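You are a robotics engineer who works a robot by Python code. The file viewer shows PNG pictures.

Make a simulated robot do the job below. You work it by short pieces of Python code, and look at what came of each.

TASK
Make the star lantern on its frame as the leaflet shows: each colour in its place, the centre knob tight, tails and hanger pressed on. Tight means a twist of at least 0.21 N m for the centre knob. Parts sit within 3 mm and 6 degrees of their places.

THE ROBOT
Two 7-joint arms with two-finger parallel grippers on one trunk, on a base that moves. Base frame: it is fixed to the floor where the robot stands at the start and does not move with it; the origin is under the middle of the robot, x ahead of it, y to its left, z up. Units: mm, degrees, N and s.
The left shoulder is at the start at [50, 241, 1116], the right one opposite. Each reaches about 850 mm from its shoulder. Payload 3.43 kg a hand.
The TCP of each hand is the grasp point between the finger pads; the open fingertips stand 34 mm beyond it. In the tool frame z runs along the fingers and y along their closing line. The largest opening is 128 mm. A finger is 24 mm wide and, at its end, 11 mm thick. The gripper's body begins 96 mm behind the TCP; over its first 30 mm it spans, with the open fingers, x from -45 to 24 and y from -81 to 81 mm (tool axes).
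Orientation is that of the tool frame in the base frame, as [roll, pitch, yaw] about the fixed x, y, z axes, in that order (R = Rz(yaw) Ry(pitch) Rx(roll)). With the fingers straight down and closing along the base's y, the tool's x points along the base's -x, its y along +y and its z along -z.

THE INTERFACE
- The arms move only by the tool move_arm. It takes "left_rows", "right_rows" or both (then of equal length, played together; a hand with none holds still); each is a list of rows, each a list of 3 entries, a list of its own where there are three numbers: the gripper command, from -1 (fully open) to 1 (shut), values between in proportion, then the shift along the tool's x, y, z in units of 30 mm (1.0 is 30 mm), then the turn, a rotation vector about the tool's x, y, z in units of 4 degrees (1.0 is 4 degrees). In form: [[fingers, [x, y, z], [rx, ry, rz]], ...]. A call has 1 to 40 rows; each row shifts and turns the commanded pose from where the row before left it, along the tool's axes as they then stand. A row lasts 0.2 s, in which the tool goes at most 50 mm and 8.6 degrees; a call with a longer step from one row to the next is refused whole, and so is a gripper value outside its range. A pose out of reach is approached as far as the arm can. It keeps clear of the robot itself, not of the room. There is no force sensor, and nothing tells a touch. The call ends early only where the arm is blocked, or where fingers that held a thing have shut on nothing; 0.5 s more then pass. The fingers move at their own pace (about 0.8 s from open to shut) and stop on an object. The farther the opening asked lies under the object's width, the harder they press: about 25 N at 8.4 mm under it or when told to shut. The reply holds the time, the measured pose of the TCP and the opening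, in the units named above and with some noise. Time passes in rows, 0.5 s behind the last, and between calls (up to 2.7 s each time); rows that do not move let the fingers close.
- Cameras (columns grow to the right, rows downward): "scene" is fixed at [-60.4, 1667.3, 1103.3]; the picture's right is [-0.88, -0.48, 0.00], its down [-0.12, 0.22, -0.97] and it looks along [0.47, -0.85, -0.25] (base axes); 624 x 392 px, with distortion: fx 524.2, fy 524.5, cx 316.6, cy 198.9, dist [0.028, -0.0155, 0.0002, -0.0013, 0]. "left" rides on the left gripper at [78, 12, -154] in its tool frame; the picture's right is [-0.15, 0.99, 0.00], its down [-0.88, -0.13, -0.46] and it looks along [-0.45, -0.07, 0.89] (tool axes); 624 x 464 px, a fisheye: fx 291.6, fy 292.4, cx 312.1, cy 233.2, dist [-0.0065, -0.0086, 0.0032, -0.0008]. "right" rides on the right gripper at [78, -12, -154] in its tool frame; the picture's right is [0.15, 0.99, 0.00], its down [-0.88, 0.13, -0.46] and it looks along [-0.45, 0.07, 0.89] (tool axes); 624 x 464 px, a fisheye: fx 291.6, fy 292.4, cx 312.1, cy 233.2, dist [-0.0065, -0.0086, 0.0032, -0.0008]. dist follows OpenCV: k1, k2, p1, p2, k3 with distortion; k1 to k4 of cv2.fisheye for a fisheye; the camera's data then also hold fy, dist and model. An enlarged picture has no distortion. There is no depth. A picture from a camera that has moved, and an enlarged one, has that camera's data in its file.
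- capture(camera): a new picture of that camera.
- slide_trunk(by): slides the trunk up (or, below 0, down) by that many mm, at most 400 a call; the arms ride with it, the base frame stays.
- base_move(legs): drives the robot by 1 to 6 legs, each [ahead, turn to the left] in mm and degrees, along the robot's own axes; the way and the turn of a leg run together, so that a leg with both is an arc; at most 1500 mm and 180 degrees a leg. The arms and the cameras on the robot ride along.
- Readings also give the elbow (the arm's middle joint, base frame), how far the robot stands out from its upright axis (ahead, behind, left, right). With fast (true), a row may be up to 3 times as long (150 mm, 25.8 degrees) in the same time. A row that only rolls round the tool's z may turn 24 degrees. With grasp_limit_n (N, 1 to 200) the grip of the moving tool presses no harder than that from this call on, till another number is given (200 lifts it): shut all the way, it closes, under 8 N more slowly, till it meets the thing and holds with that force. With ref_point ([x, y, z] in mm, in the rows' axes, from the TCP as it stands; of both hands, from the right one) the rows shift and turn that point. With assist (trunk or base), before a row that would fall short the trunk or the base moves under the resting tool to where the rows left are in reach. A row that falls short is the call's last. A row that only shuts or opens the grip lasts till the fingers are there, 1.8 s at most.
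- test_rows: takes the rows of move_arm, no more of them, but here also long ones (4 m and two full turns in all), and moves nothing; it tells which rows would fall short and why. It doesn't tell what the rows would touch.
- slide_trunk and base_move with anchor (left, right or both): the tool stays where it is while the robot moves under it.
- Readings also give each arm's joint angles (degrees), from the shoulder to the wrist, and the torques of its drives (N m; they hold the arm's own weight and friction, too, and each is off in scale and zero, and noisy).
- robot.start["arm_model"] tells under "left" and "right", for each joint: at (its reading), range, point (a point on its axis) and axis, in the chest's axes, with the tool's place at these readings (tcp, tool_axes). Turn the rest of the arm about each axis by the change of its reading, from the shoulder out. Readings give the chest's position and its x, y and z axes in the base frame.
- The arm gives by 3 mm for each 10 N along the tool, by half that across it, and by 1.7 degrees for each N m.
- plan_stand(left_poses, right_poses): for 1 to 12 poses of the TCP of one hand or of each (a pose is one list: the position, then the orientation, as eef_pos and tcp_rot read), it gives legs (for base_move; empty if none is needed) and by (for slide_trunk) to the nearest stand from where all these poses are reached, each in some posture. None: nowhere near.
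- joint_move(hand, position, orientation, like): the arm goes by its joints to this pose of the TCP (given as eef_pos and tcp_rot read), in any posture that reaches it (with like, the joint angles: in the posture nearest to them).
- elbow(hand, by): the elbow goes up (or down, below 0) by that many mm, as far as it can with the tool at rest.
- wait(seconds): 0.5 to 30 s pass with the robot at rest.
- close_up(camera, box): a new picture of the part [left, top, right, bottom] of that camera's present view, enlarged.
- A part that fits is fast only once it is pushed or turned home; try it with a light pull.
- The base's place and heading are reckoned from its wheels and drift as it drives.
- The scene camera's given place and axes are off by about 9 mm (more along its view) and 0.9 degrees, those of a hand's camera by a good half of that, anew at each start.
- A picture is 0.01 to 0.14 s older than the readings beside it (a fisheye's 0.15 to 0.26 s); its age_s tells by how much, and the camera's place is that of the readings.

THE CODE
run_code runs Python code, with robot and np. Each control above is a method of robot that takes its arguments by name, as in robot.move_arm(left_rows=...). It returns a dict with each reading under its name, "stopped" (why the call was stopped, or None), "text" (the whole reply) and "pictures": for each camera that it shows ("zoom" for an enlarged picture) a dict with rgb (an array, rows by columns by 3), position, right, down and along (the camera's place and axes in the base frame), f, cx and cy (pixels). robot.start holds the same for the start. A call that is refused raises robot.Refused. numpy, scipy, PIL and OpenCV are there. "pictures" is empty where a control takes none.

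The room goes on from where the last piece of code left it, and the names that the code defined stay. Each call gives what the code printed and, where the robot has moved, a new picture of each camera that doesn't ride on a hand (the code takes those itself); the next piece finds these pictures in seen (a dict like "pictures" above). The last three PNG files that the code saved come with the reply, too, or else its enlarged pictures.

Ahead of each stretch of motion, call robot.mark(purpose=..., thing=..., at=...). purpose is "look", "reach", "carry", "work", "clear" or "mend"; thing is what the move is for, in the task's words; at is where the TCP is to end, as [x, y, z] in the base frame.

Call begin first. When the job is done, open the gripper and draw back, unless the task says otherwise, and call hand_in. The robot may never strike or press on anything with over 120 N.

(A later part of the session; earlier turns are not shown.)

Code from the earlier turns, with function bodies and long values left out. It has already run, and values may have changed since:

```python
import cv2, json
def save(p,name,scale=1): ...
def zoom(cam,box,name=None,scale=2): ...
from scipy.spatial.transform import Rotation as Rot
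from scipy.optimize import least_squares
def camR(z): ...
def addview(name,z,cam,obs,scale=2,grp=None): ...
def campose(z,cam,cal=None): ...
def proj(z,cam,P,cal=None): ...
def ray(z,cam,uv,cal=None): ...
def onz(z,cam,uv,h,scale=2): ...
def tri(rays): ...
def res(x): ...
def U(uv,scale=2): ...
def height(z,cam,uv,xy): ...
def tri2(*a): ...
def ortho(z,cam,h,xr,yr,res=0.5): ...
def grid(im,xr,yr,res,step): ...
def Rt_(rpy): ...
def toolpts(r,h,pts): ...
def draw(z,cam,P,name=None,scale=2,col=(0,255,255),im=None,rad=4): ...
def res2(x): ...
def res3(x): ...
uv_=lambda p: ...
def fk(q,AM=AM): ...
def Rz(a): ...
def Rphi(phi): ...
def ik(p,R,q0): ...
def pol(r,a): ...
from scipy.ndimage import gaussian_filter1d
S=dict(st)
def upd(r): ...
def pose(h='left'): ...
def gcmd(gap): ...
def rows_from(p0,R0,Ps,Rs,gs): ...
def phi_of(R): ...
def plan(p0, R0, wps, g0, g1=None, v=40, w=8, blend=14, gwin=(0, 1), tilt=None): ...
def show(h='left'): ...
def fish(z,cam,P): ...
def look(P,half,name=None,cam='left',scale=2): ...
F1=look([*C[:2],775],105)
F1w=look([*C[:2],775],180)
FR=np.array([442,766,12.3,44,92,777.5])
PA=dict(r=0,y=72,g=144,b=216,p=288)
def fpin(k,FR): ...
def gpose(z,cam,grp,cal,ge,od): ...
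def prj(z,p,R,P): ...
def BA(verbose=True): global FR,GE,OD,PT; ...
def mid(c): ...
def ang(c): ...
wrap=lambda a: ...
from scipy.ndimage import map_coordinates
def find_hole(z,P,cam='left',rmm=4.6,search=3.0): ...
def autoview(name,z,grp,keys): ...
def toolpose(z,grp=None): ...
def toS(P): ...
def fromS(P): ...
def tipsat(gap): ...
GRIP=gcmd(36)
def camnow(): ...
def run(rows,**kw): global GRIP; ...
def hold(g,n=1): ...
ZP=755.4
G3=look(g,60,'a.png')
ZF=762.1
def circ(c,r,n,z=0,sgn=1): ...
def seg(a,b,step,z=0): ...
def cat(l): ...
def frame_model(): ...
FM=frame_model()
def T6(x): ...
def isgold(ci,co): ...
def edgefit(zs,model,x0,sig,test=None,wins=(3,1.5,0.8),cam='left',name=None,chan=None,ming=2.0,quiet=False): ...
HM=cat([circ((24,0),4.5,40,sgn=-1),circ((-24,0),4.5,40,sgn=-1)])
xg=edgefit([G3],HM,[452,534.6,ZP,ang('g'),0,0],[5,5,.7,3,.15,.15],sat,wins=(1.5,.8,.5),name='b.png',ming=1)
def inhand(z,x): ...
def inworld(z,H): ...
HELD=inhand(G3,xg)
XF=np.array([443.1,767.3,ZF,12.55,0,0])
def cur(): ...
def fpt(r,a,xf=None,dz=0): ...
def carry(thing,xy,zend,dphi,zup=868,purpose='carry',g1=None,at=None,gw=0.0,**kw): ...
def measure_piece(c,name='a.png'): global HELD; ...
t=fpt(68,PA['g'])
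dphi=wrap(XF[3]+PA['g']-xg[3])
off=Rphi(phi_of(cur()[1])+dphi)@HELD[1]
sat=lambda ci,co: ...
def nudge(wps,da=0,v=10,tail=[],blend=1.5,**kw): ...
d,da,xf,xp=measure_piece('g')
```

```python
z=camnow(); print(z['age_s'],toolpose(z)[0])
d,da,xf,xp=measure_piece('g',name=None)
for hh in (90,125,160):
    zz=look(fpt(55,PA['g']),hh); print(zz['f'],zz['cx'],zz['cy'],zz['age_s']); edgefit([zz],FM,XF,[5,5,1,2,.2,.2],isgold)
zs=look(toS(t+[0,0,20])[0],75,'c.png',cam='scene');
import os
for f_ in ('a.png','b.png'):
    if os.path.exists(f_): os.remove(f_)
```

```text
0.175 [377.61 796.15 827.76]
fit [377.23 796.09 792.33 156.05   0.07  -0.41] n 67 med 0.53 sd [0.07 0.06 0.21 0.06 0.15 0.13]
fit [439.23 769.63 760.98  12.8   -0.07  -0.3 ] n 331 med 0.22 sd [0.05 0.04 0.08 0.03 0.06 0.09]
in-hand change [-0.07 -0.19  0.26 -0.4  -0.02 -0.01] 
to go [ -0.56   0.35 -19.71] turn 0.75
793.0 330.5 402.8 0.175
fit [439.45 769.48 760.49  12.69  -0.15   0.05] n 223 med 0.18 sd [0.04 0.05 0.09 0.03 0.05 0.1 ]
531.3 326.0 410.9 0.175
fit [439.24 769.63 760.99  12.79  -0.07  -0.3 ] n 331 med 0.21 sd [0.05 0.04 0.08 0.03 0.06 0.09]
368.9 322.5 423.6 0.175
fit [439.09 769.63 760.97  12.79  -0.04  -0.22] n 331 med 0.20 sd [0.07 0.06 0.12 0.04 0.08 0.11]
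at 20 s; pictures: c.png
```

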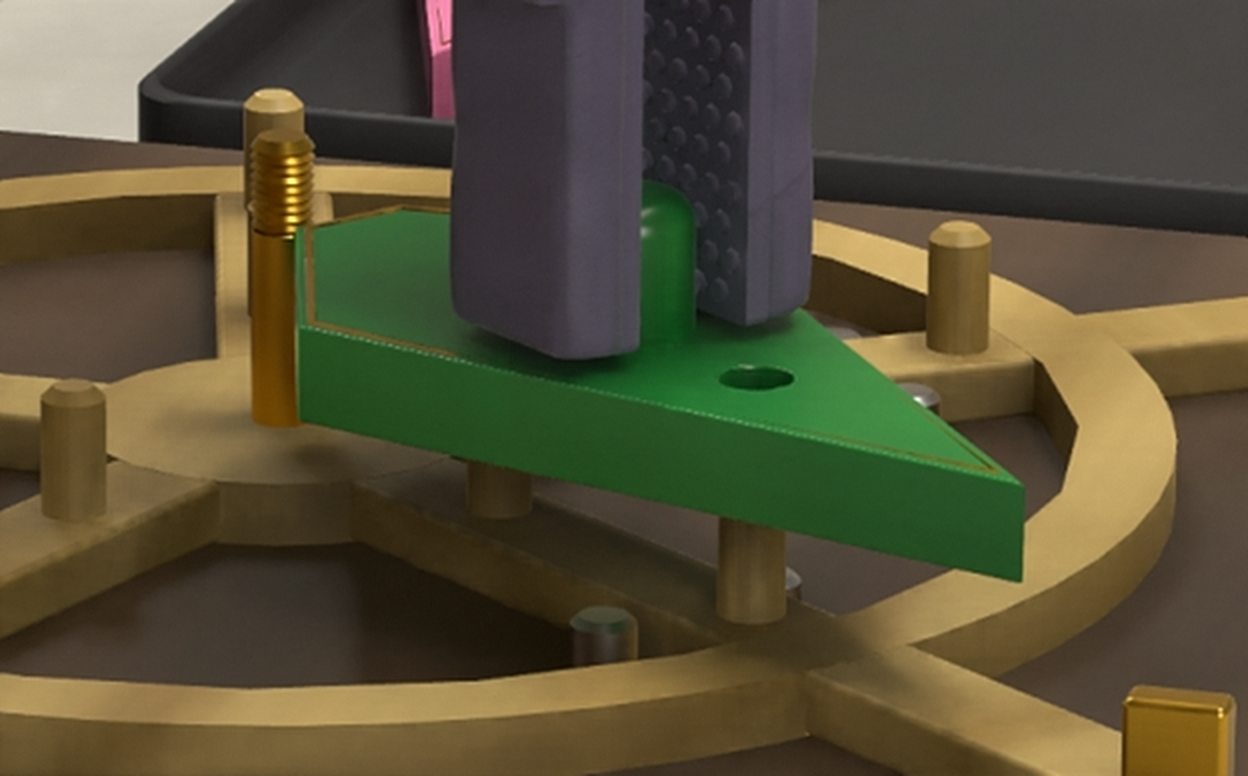

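```python
upd(robot.wait(seconds=0.5)); show(); z=camnow(); print(z['age_s'],toolpose(z)[0])
d,da,xf,xp=measure_piece('g',name=None)
zs=look(toS(t+[0,0,20])[0],75,'c.png',cam='scene');
```

```text
t 20.7 stop None [378.3 795.6 827.4] [179.8, 0.1, 156.4] phi -23.6 gap 14.7 
 q [25.3, 115.8, -59.8, 103.1, 109.0, -55.4, -24.9] tq [1.33, 11.04, 5.29, -2.12, -0.09, 0.1, -0.18] elbow [127.3, 770.5, 1230.1] chest [26.9, 252.2, 1116.8] [28.9, 254.7, -10.0]
0.187 [377.7  796.24 827.93]
fit [377.31 796.19 792.48 156.1    0.09  -0.4 ] n 67 med 0.54 sd [0.07 0.06 0.21 0.06 0.15 0.13]
fit [440.28 768.98 762.05  12.83  -0.08  -0.28] n 323 med 0.22 sd [0.05 0.04 0.08 0.03 0.06 0.09]
in-hand change [-0.08 -0.21  0.25 -0.38 -0.02 -0.02] 
to go [  0.4   -0.44 -18.78] turn 0.73
at 21 s; pictures: scene, b.png, c.png
```

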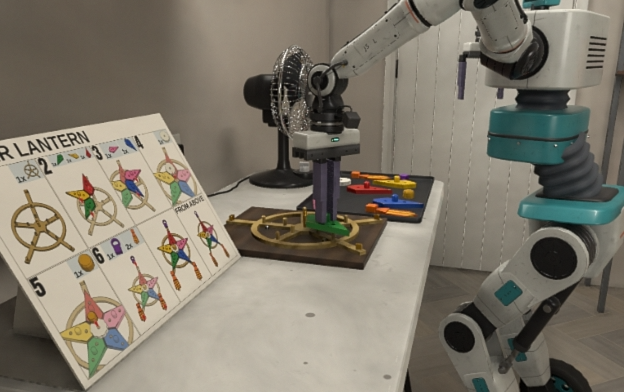

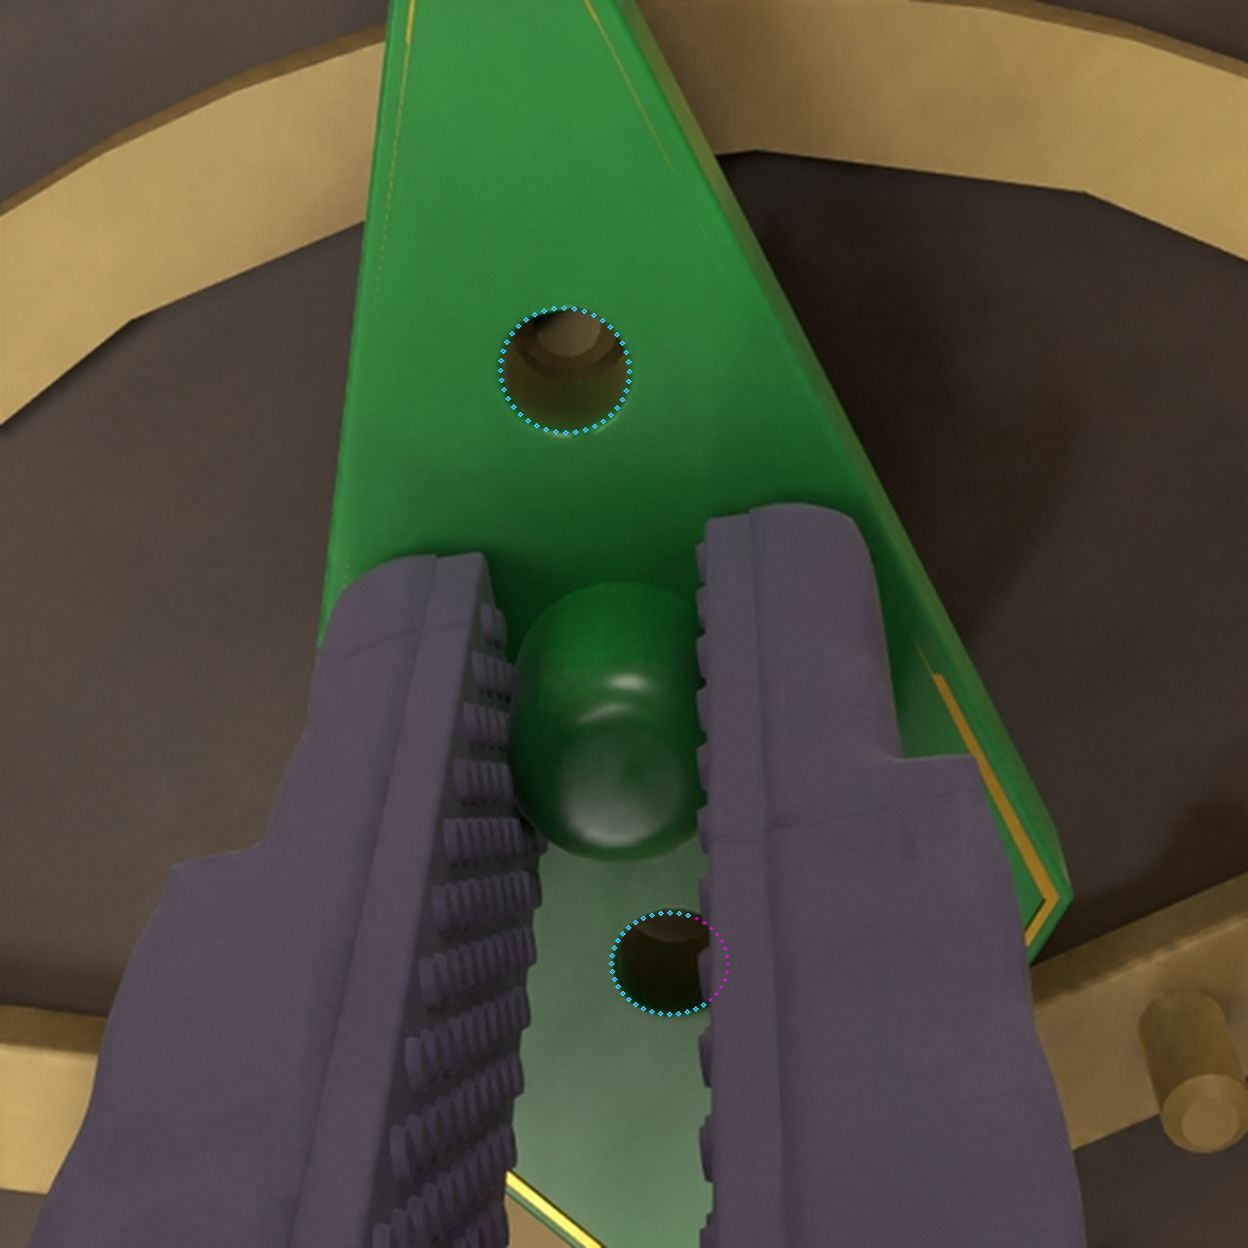

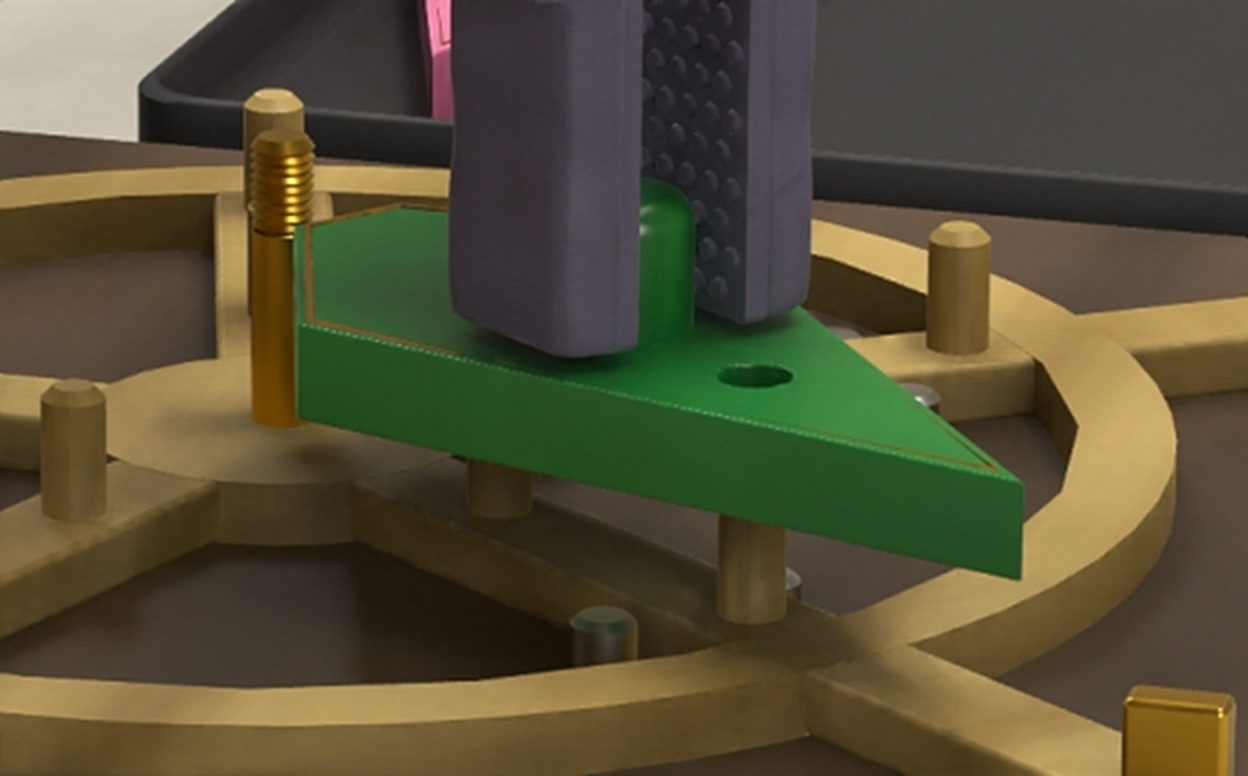

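```python
nudge([[d[0],d[1],-2],[d[0],d[1],d[2]+0.1]],da,v=7,tail=hold(GRIP,2))
d,da,xf,xp=measure_piece('g',name=None)
zs=look(toS(t+[0,0,20])[0],75,'c.png',cam='scene');
```

```text
t 22.2 stop None [377.1 796.  810.4] [179.7, -0.1, 157.3] phi -22.7 gap 14.7 
 q [24.2, 113.8, -60.8, 102.5, 107.4, -53.5, -23.1] tq [0.9, 9.8, 4.52, -1.67, -0.15, 0.21, -0.15] elbow [133.4, 775.7, 1216.7] chest [26.8, 252.0, 1116.9] [28.9, 254.7, -10.0]
 cam-tool [376.42 796.24 809.61] phi -22.66 tilt [ 0.38  0.02 -0.  ]
fit [375.98 796.24 773.62 157.11   0.36  -0.05] n 40 med 0.78 sd [0.08 0.06 0.22 0.08 0.15 0.14]
fit [438.94 769.83 761.26  12.91  -0.    -0.25] n 297 med 0.21 sd [0.05 0.05 0.09 0.03 0.06 0.11]
in-hand change [-0.03 -0.29 -0.3  -0.25  0.04  0.18] 
to go [ 0.35  0.26 -0.64] turn -0.20
at 22 s; pictures: scene, b.png, c.png
```

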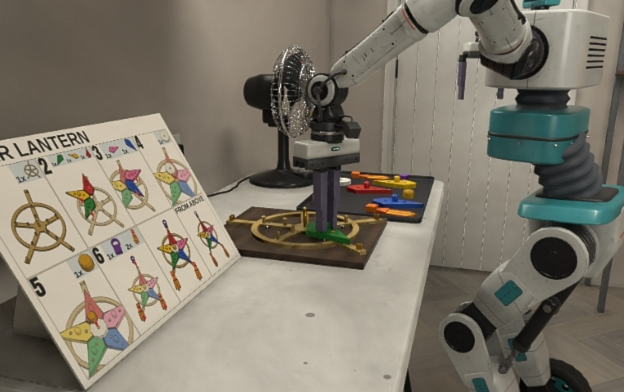

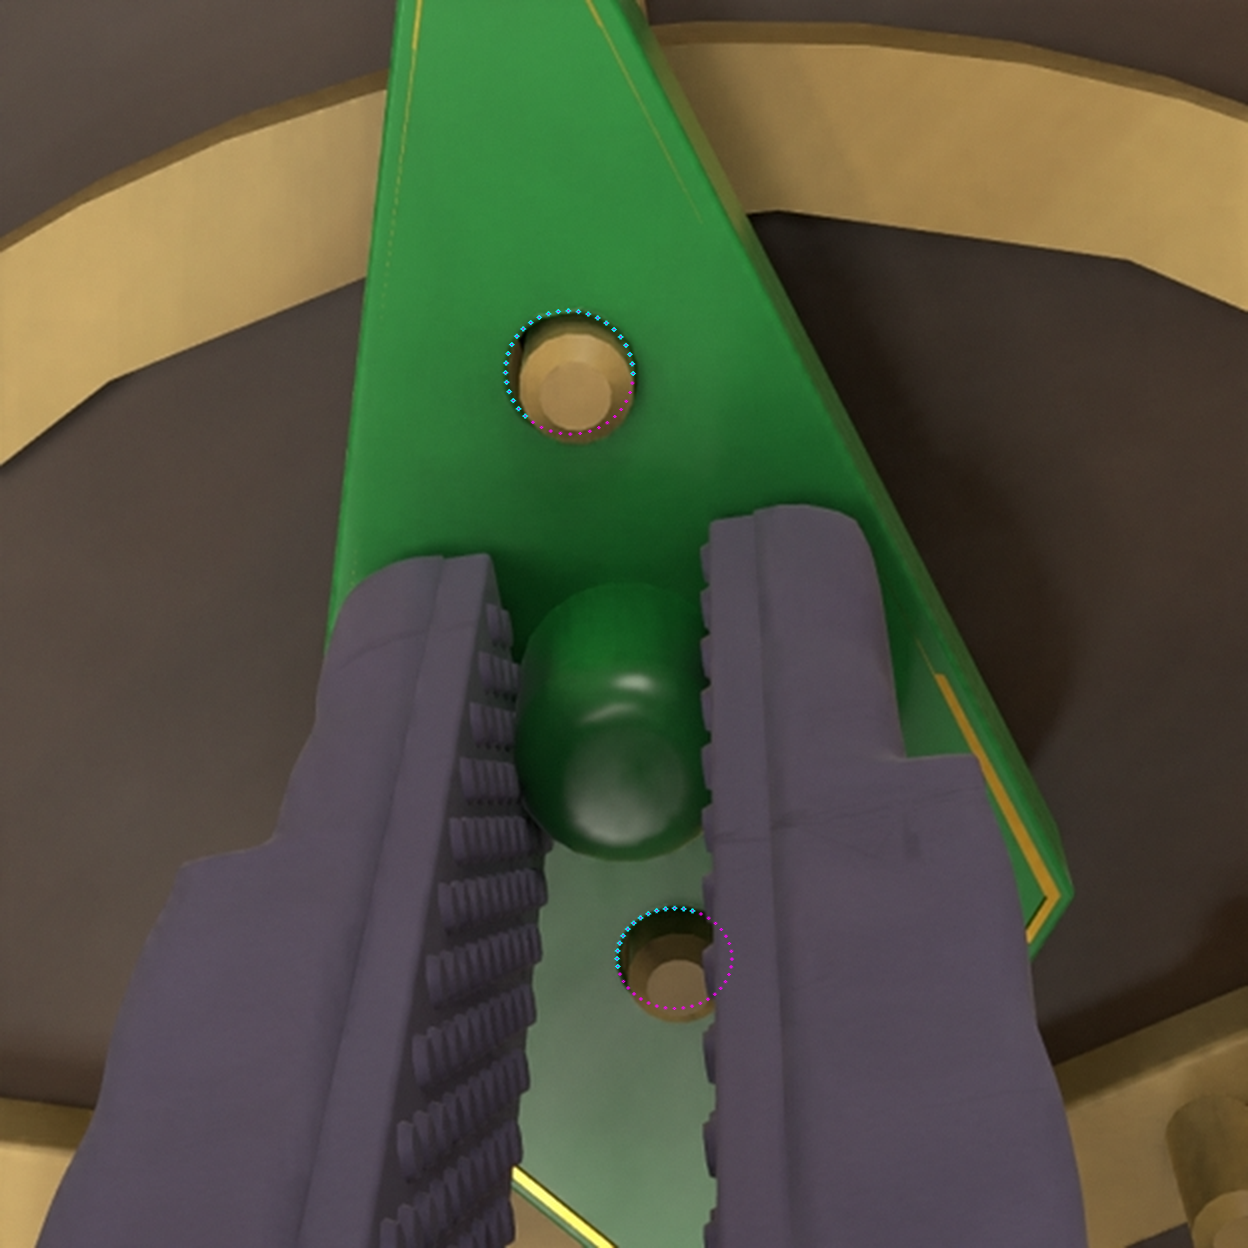

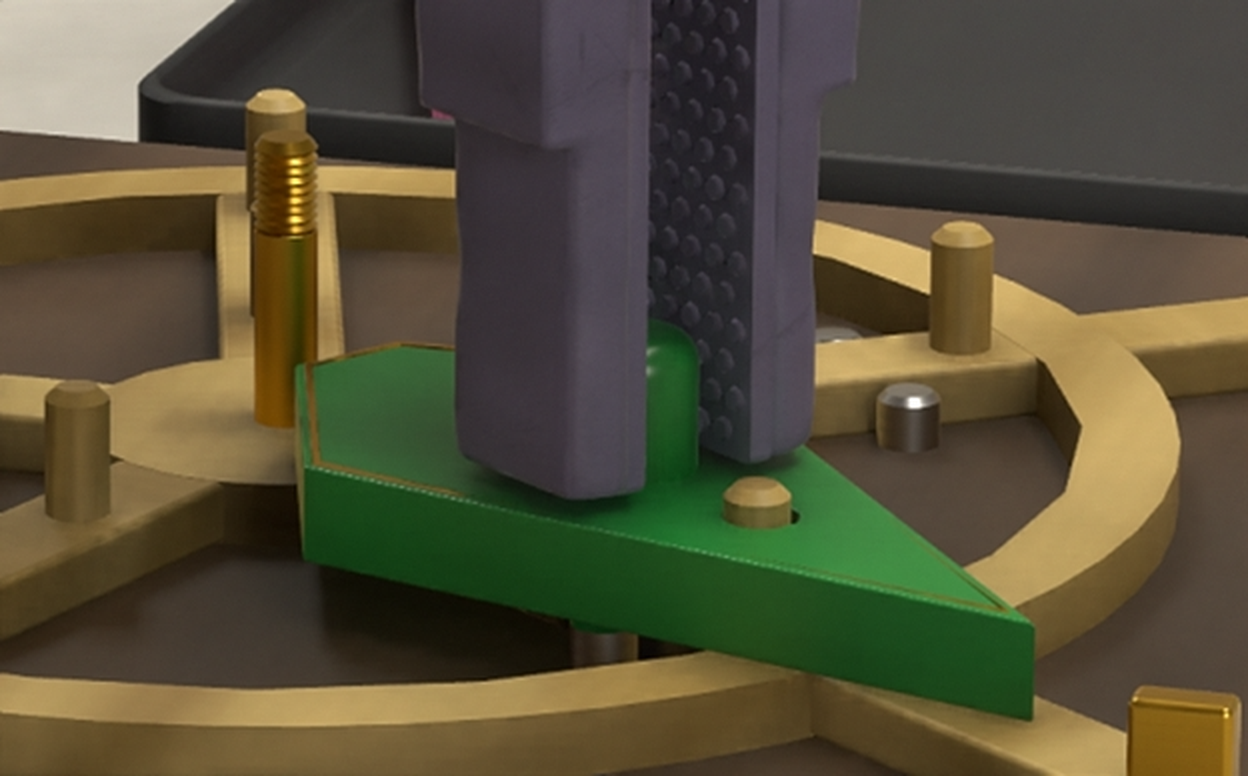

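```python
def carry(thing,xy,zend,dphi,zup=868,purpose='carry',g1=None,at=None,gw=0.0,via=[],**kw):
    p,R=cur(); wps=[]
    if zup-p[2]>3: wps.append((p[0],p[1],zup,0))
    wps+=via+[(xy[0],xy[1],zup,dphi),(xy[0],xy[1],zend,dphi)]
    rows=plan(p,R,wps,GRIP,g1,gwin=(gw,1),v=40,w=8.4); rows+=hold(rows[-1][0],2)
    robot.mark(purpose=purpose,thing=thing,at=[float(x) for x in (at if at is not None else (xy[0],xy[1],zend))]); print('rows',len(rows))
    return run(rows,**kw)
NM=dict(g='green point',y='yellow point',r='red point',p='pink point',b='blue point')
def release(thing,gap,**kw):
    robot.mark(purpose='clear',thing=thing,at=[float(x) for x in pose()[0]]); return run(hold(gcmd(gap)),**kw)
def reach_piece(c,dphi):
    m=mid(c); carry(NM[c],m,808,dphi,zup=858,purpose='reach',at=[m[0],m[1],ZP+36])
    z=look(m,55); x=edgefit([z],HM,[m[0],m[1],ZP,ang(c),0,0],[5,5,1,3,.2,.2],sat,wins=(4.5,3,1.5,.6),name='b.png',ming=1)
    p,R=toolpose(z); d=x[:3]+[0,0,36.3]-p; da=(x[3]-phi_of(R)+90)%180-90; print('to go',d,da); return d,da,x
def grab_piece(c,d,da,x):
    global HELD
    p,R=toolpose(camnow())
    run(plan(p,R,[(p[0]+d[0],p[1]+d[1],p[2]+d[2]*.6,da),(*(p+d),da)],GRIP,v=12,blend=3)+hold(GRIP)+hold(1))
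    z=look(x[:3],55); x=edgefit([z],HM,x,[5,5,.7,3,.15,.15],sat,wins=(3,1.5,.6),name='b.png',ming=1); HELD=inhand(z,x); print(HELD[1]); return x
release(NM['g'],36)
dphi=ang('y')-180-phi_of(cur()[1]); print(dphi)
d,da,x=reach_piece('y',dphi)
save(camnow(),'l.png',2)
zs=look(toS(fpt(0,0)+[0,0,10])[0],150,'c.png',cam='scene');
```

```text
t 23.0 stop None [376.7 795.2 808.7] [179.8, -0.1, 157.3] phi -22.7 gap 35.3 
 q [24.2, 113.7, -60.8, 102.5, 107.3, -53.4, -23.0] tq [1.82, 10.74, 5.35, -1.87, 0.01, -0.04, -0.2] elbow [133.7, 774.9, 1220.0] chest [26.9, 252.1, 1116.8] [28.9, 254.7, -10.0]
 cam-tool [376.99 795.85 810.23] phi -22.64 tilt [ 0.26  0.08 -0.  ]
-144.76393630671603
rows 23
t 27.7 stop None [428.8 252.3 807.5] [179.9, 0.0, 12.4] phi -167.6 gap 35.4 
 q [70.7, 26.3, -81.4, 107.9, 73.4, -94.9, -78.3] tq [11.99, -1.26, 6.25, 1.81, -0.1, 0.03, -0.11] elbow [404.8, 552.7, 1025.2] chest [28.3, 251.1, 1116.0] [28.9, 254.7, -10.0]
 cam-tool [428.72 252.46 807.61] phi -167.55 tilt [-0.14 -0.01  0.  ]
fit [431.55 254.8  754.92  12.69   0.02  -0.04] n 80 med 0.24 sd [0.13 0.03 0.34 0.07 0.2  0.19]
to go [  2.83   2.34 -16.39] 0.2331819039408174
at 28 s; pictures: scene, b.png, l.png, c.png
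```

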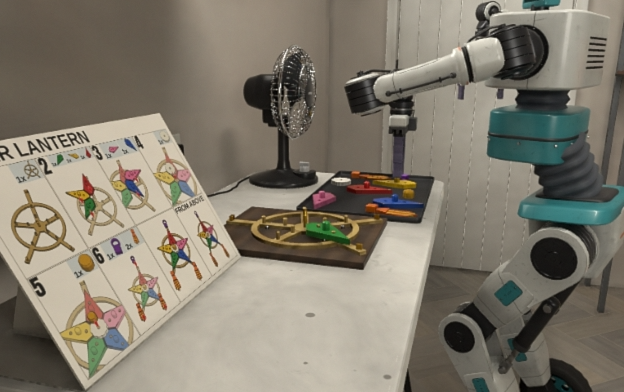

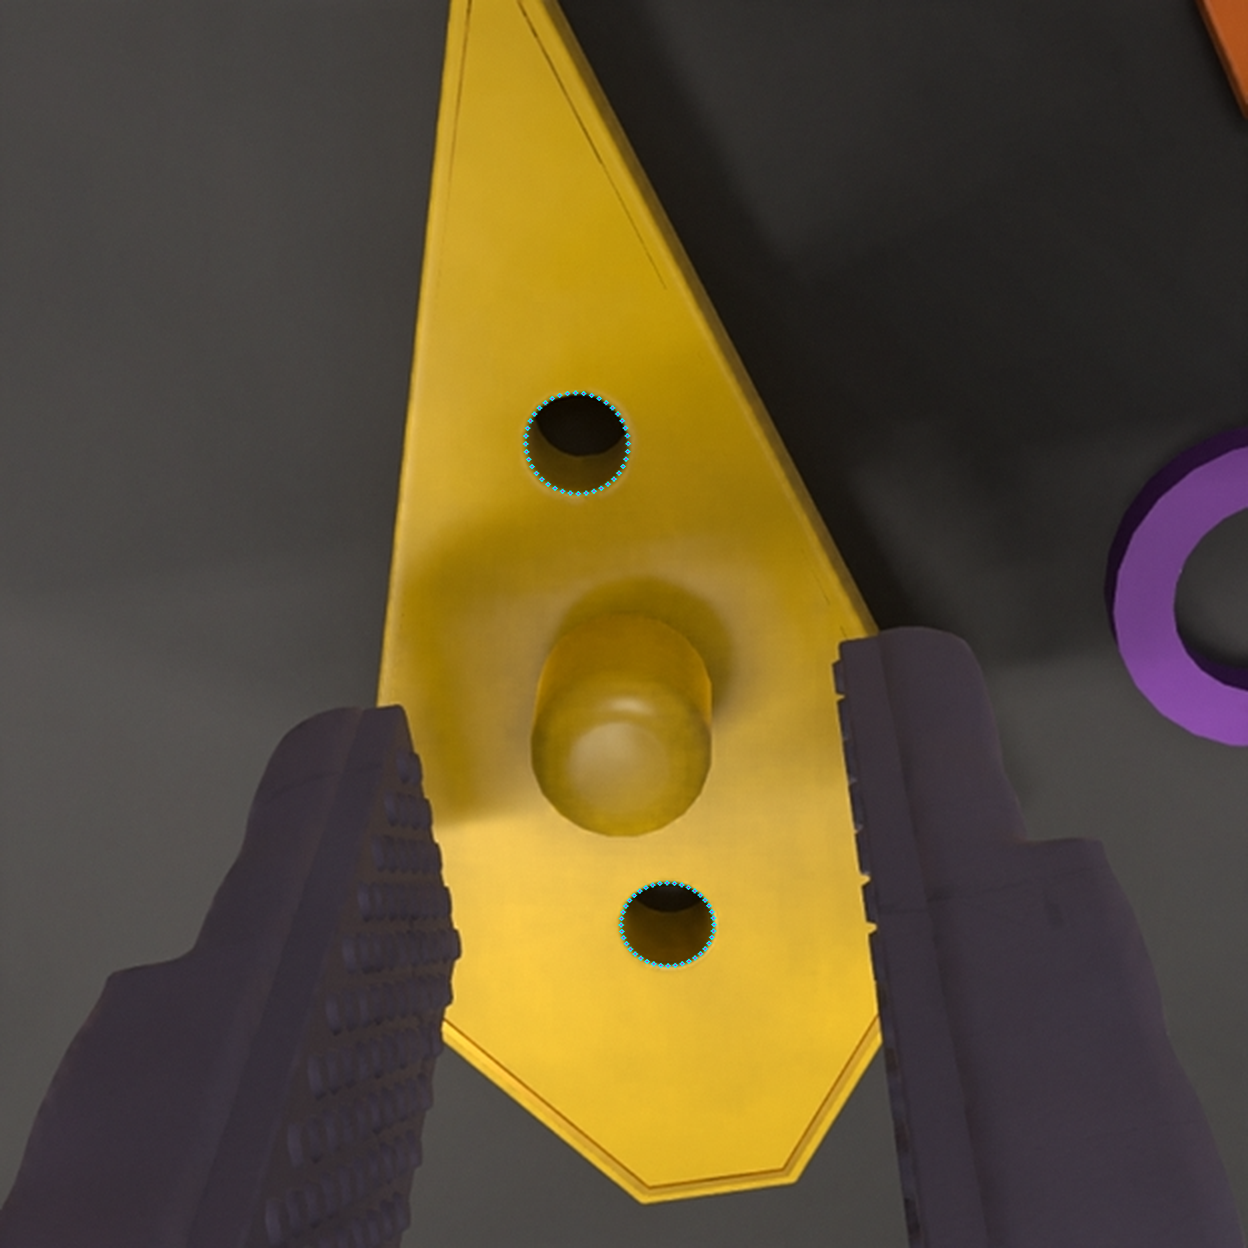

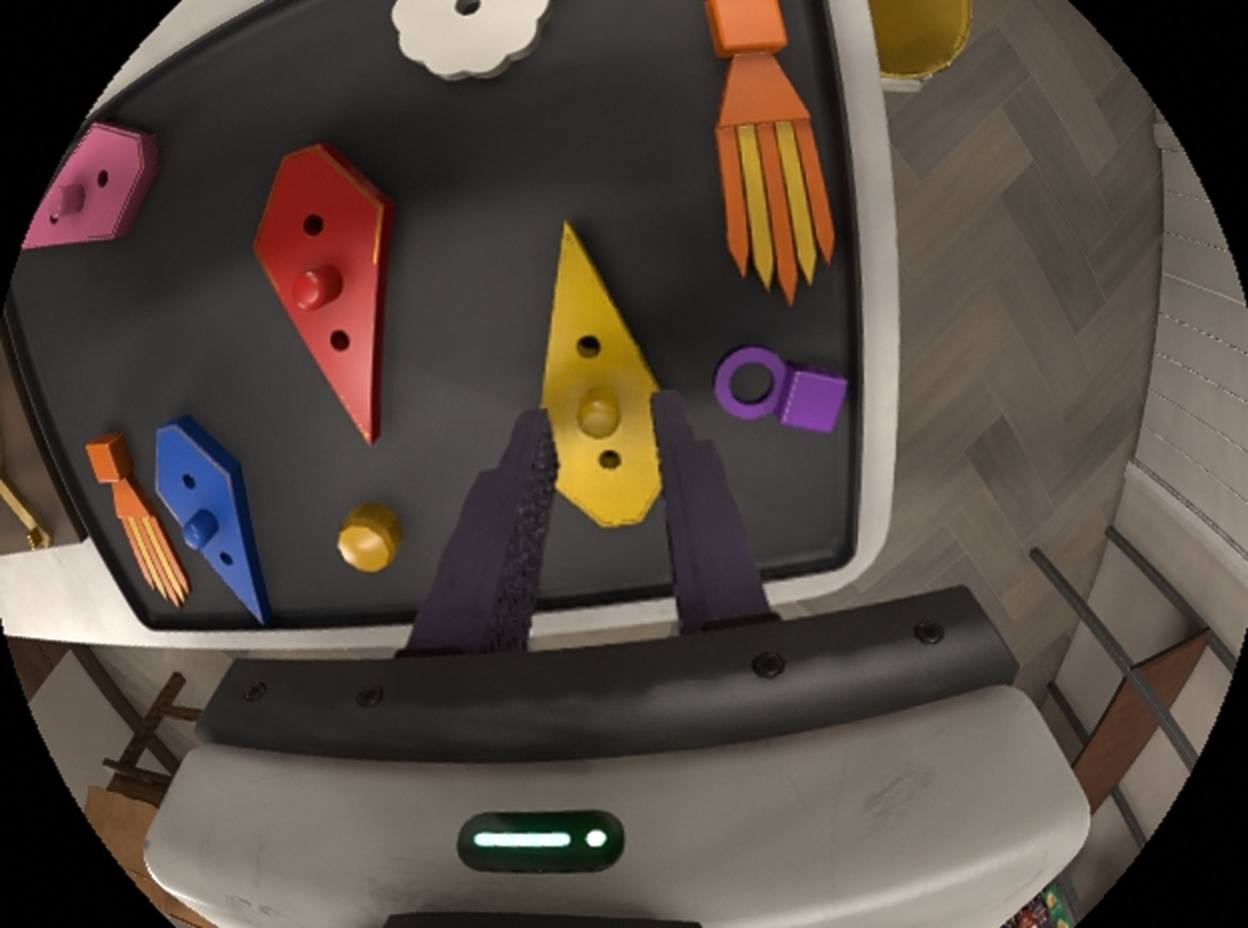

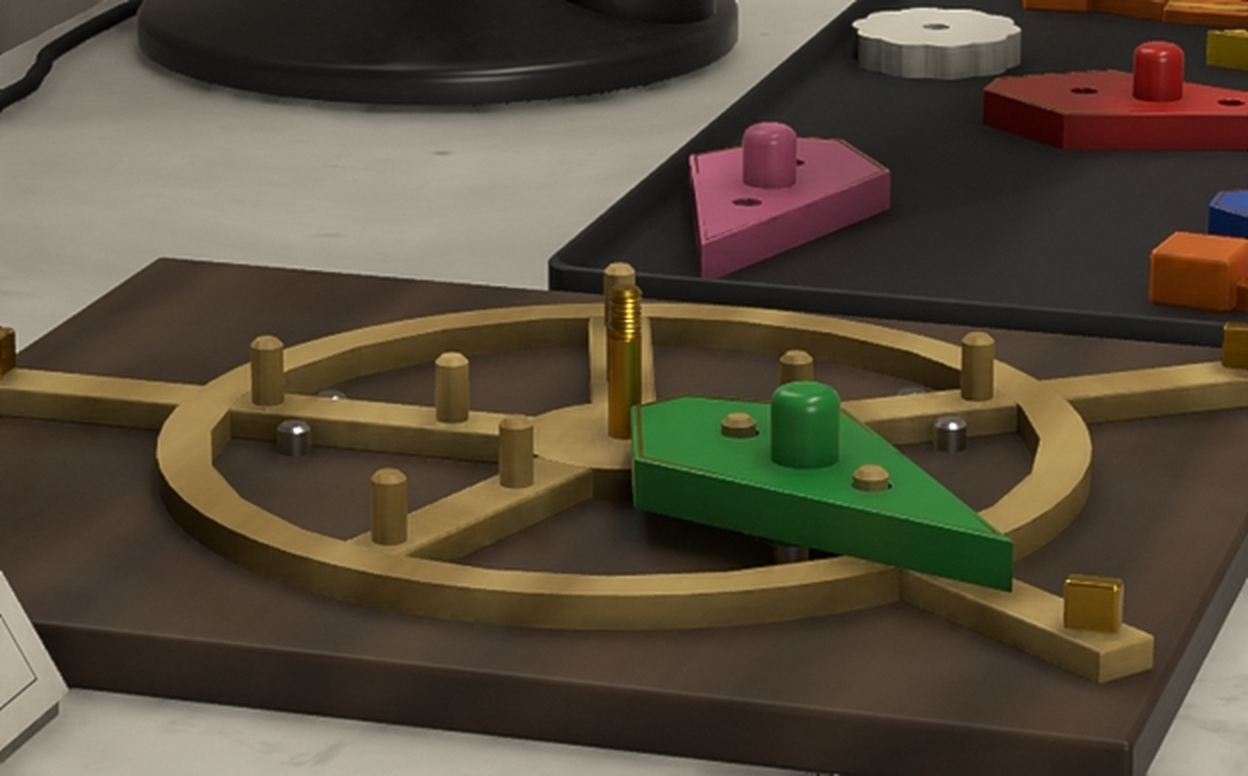

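```python
ZY=dict(h=look([440,170,752],40),t=look([535,200,750],70),w=look([585,306,755],45),n=look([357,359,755],30))
XF[:4]=[441,768.3,762,12.75]
x=grab_piece('y',d,da,x)
def carry_piece(c,x,turn):
    t=fpt(68,PA[c]); dphi=wrap(XF[3]+PA[c]-x[3]-turn)+turn; off=Rphi(phi_of(cur()[1])+dphi)@HELD[1]; print('dphi',dphi)
    carry(NM[c],t-off,(t-off)[2]+12+16+4.5,dphi,zup=870,at=t-off+[0,0,12])
    r=measure_piece(c); look(toS(t+[0,0,20])[0],75,'c.png',cam='scene'); return r
assert 13<S['left_finger_gap']<17
d,da,xf,xp=carry_piece('y',x,72)
```

```text
t 29.6 stop None [434.4 257.  792.6] [179.9, 0.1, 12.9] phi -167.1 gap 14.5 
 q [69.3, 27.0, -82.3, 106.8, 71.8, -93.2, -79.2] tq [11.52, -1.04, 6.59, 1.91, -0.08, 0.22, -0.19] elbow [404.2, 556.8, 1016.3] chest [28.3, 251.1, 1116.0] [28.9, 254.7, -10.0]
 cam-tool [431.41 256.84 792.64] phi -166.95 tilt [-0.15 -0.05 -0.  ]
fit [429.19 256.55 755.45  13.01   0.02  -0.01] n 69 med 0.18 sd [0.13 0.03 0.3  0.08 0.15 0.14]
[-2.24 -0.31 37.19]
dphi 71.73812491483105
rows 21
t 34.5 stop None [452.9 835.4 834. ] [179.5, -0.5, 84.1] phi -95.9 gap 14.5 
 q [60.2, 96.8, -72.3, 81.6, 94.7, -78.2, -101.0] tq [3.82, 5.5, 6.64, -0.93, -0.21, 0.04, -0.1] elbow [161.1, 786.4, 1128.7] chest [27.6, 252.0, 1113.5] [28.9, 254.7, -10.0]
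 cam-tool [452.82 837.66 834.98] phi -95.65 tilt [ 0.45 -0.38 -0.  ]
fit [452.54 835.75 797.88  84.36   0.46  -0.18] n 67 med 0.35 sd [0.04 0.08 0.21 0.06 0.13 0.15]
fit [441.96 770.12 763.57  12.93  -0.11  -0.06] n 257 med 0.19 sd [0.06 0.05 0.09 0.05 0.09 0.08]
in-hand change [ 0.01 -0.    0.1   0.04 -0.01  0.03] 
to go [ -4.58   2.13 -22.44] turn 0.57
at 35 s; pictures: scene, b.png, a.png, c.png
```

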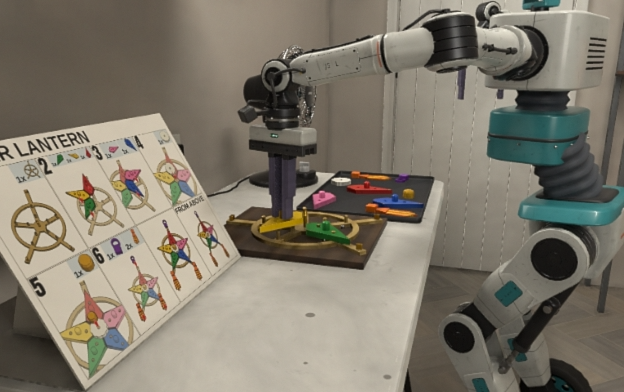

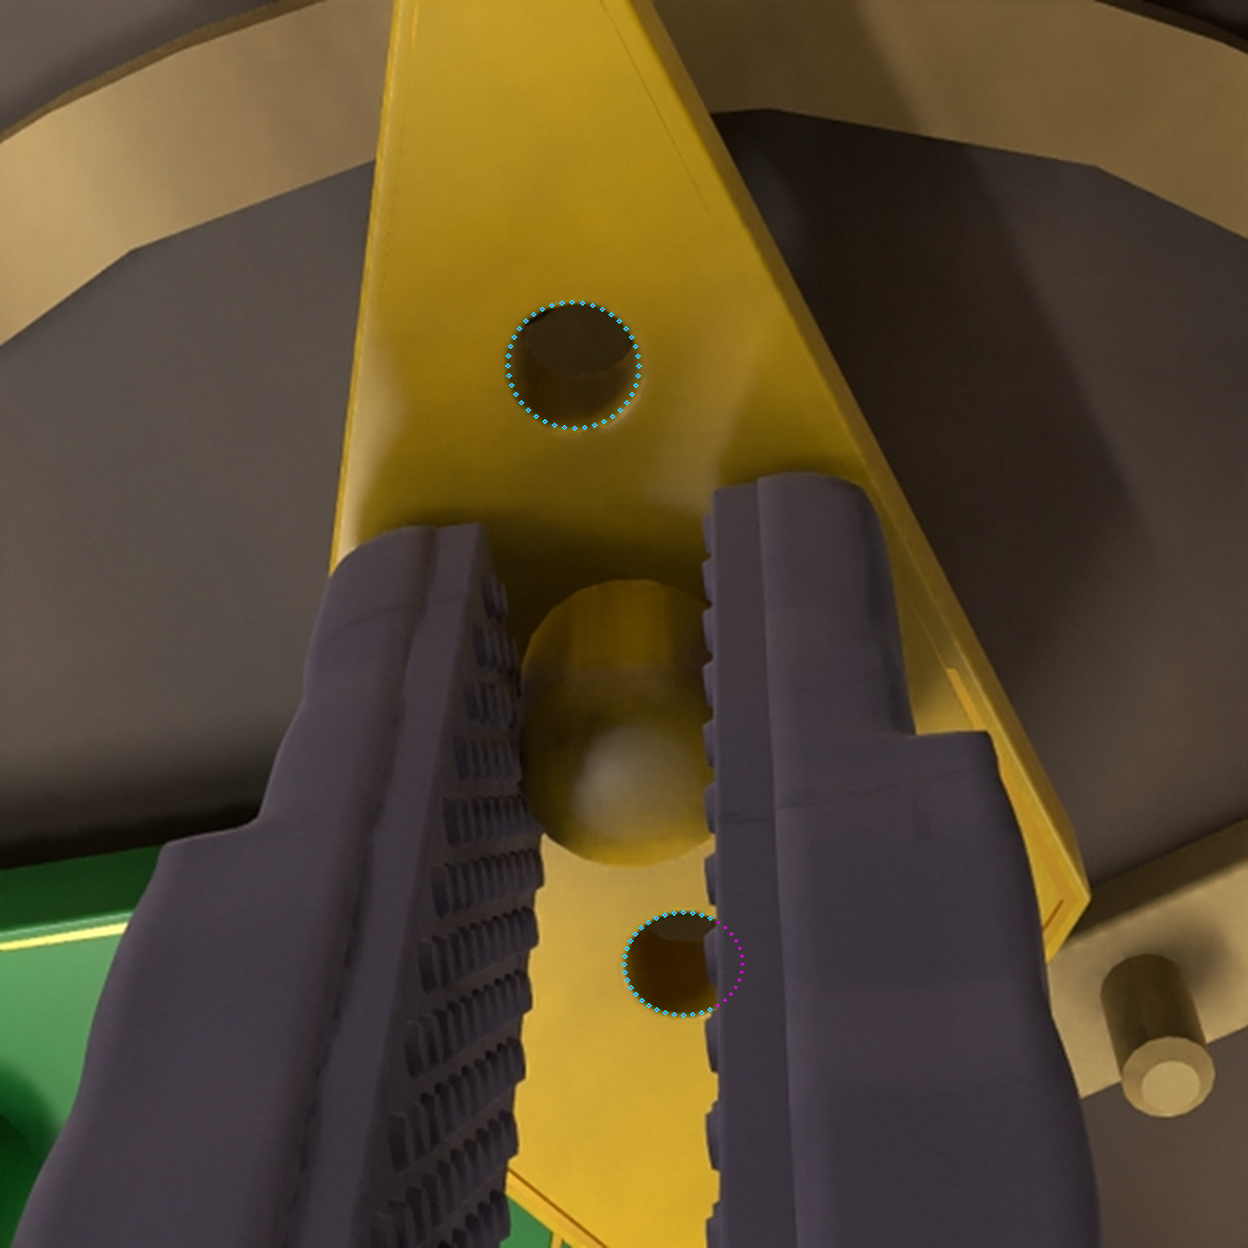

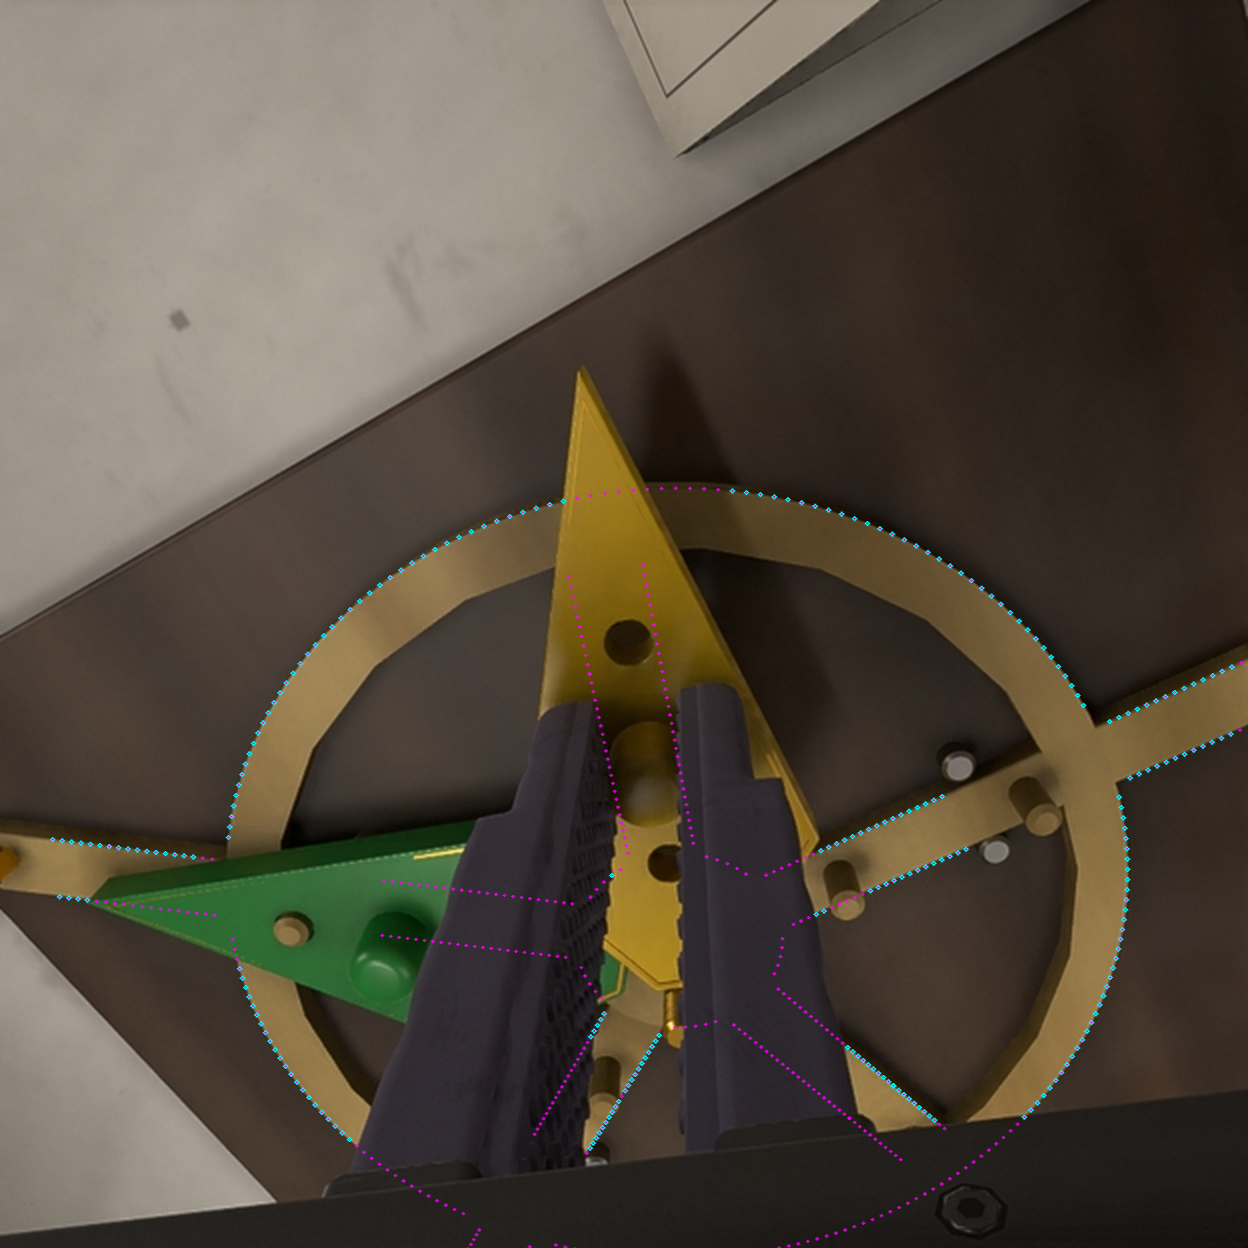

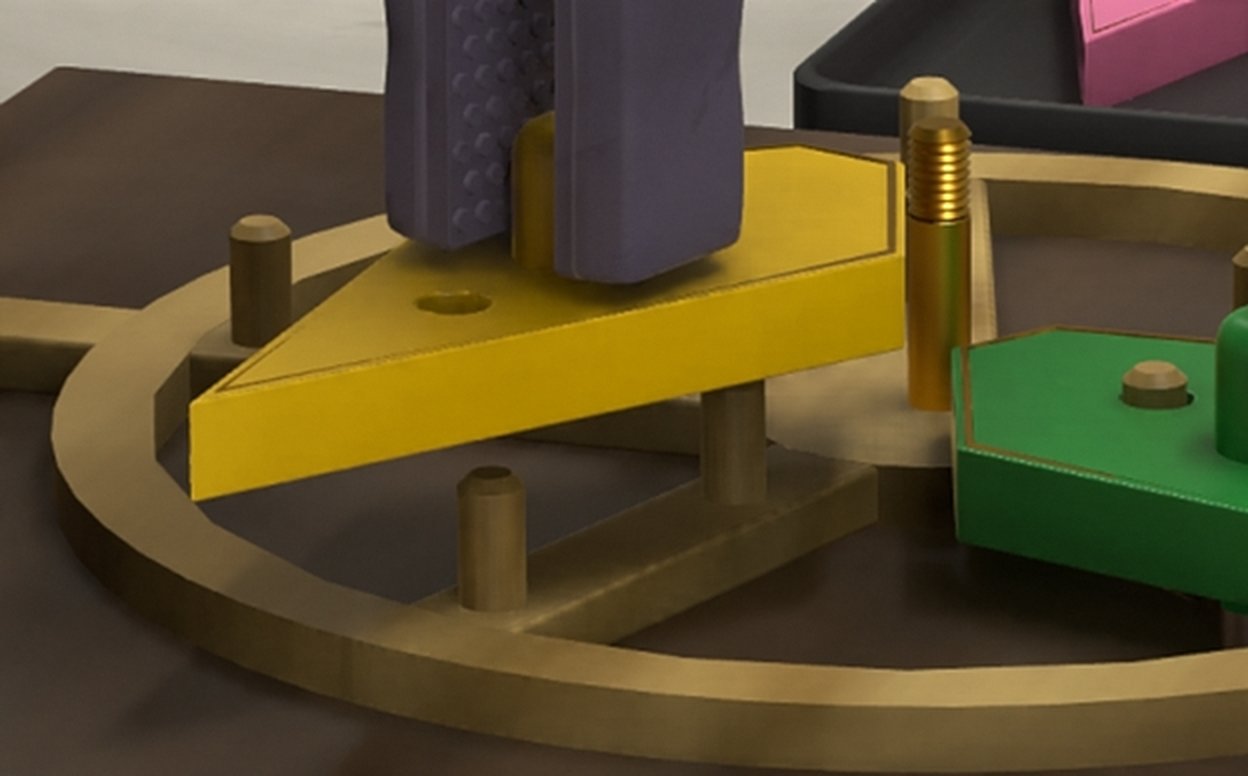

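```python
for i in range(2):
    upd(robot.wait(seconds=0.5)); show(); z=camnow(); print(z['age_s'],toolpose(z)[0])
    d,da,xf,xp=measure_piece('y',name=None)
t=fpt(68,PA['y']); zs=look(toS(t+[0,0,20])[0],75,'c.png',cam='scene');
```

```text
t 35.0 stop None [452.9 835.4 834. ] [179.5, -0.5, 84.1] phi -95.9 gap 14.5 
 q [60.2, 96.8, -72.3, 81.6, 94.7, -78.2, -101.0] tq [3.6, 6.37, 6.86, -0.83, -0.12, 0.08, -0.14] elbow [161.1, 786.4, 1128.7] chest [27.6, 252.0, 1113.5] [28.9, 254.7, -10.0]
0.175 [452.73 837.57 834.97]
fit [452.44 835.66 797.85  84.37   0.47  -0.19] n 67 med 0.35 sd [0.04 0.08 0.21 0.06 0.13 0.15]
fit [440.37 770.51 762.69  12.93  -0.11  -0.03] n 258 med 0.11 sd [0.06 0.05 0.09 0.05 0.09 0.07]
in-hand change [ 0.   -0.01  0.09  0.05 -0.    0.02] 
to go [ -6.07   2.61 -23.29] turn 0.56
t 35.5 stop None [452.8 835.5 834. ] [179.7, -0.5, 84.2] phi -95.8 gap 14.5 
 q [60.2, 96.8, -72.3, 81.6, 94.7, -78.2, -101.0] tq [3.36, 6.62, 6.76, -1.01, -0.08, 0.14, -0.19] elbow [159.7, 789.0, 1129.7] chest [27.6, 252.0, 1113.5] [28.9, 254.7, -10.0]
0.187 [452.7  837.67 834.97]
fit [452.41 835.76 797.85  84.38   0.47  -0.18] n 67 med 0.36 sd [0.04 0.08 0.21 0.06 0.13 0.15]
fit [440.45 770.55 762.75  12.93  -0.12  -0.04] n 256 med 0.10 sd [0.06 0.05 0.09 0.05 0.09 0.07]
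in-hand change [-0.   -0.01  0.09  0.06 -0.    0.03] 
to go [ -5.96   2.54 -23.25] turn 0.56
at 36 s; pictures: scene, b.png, c.png
```

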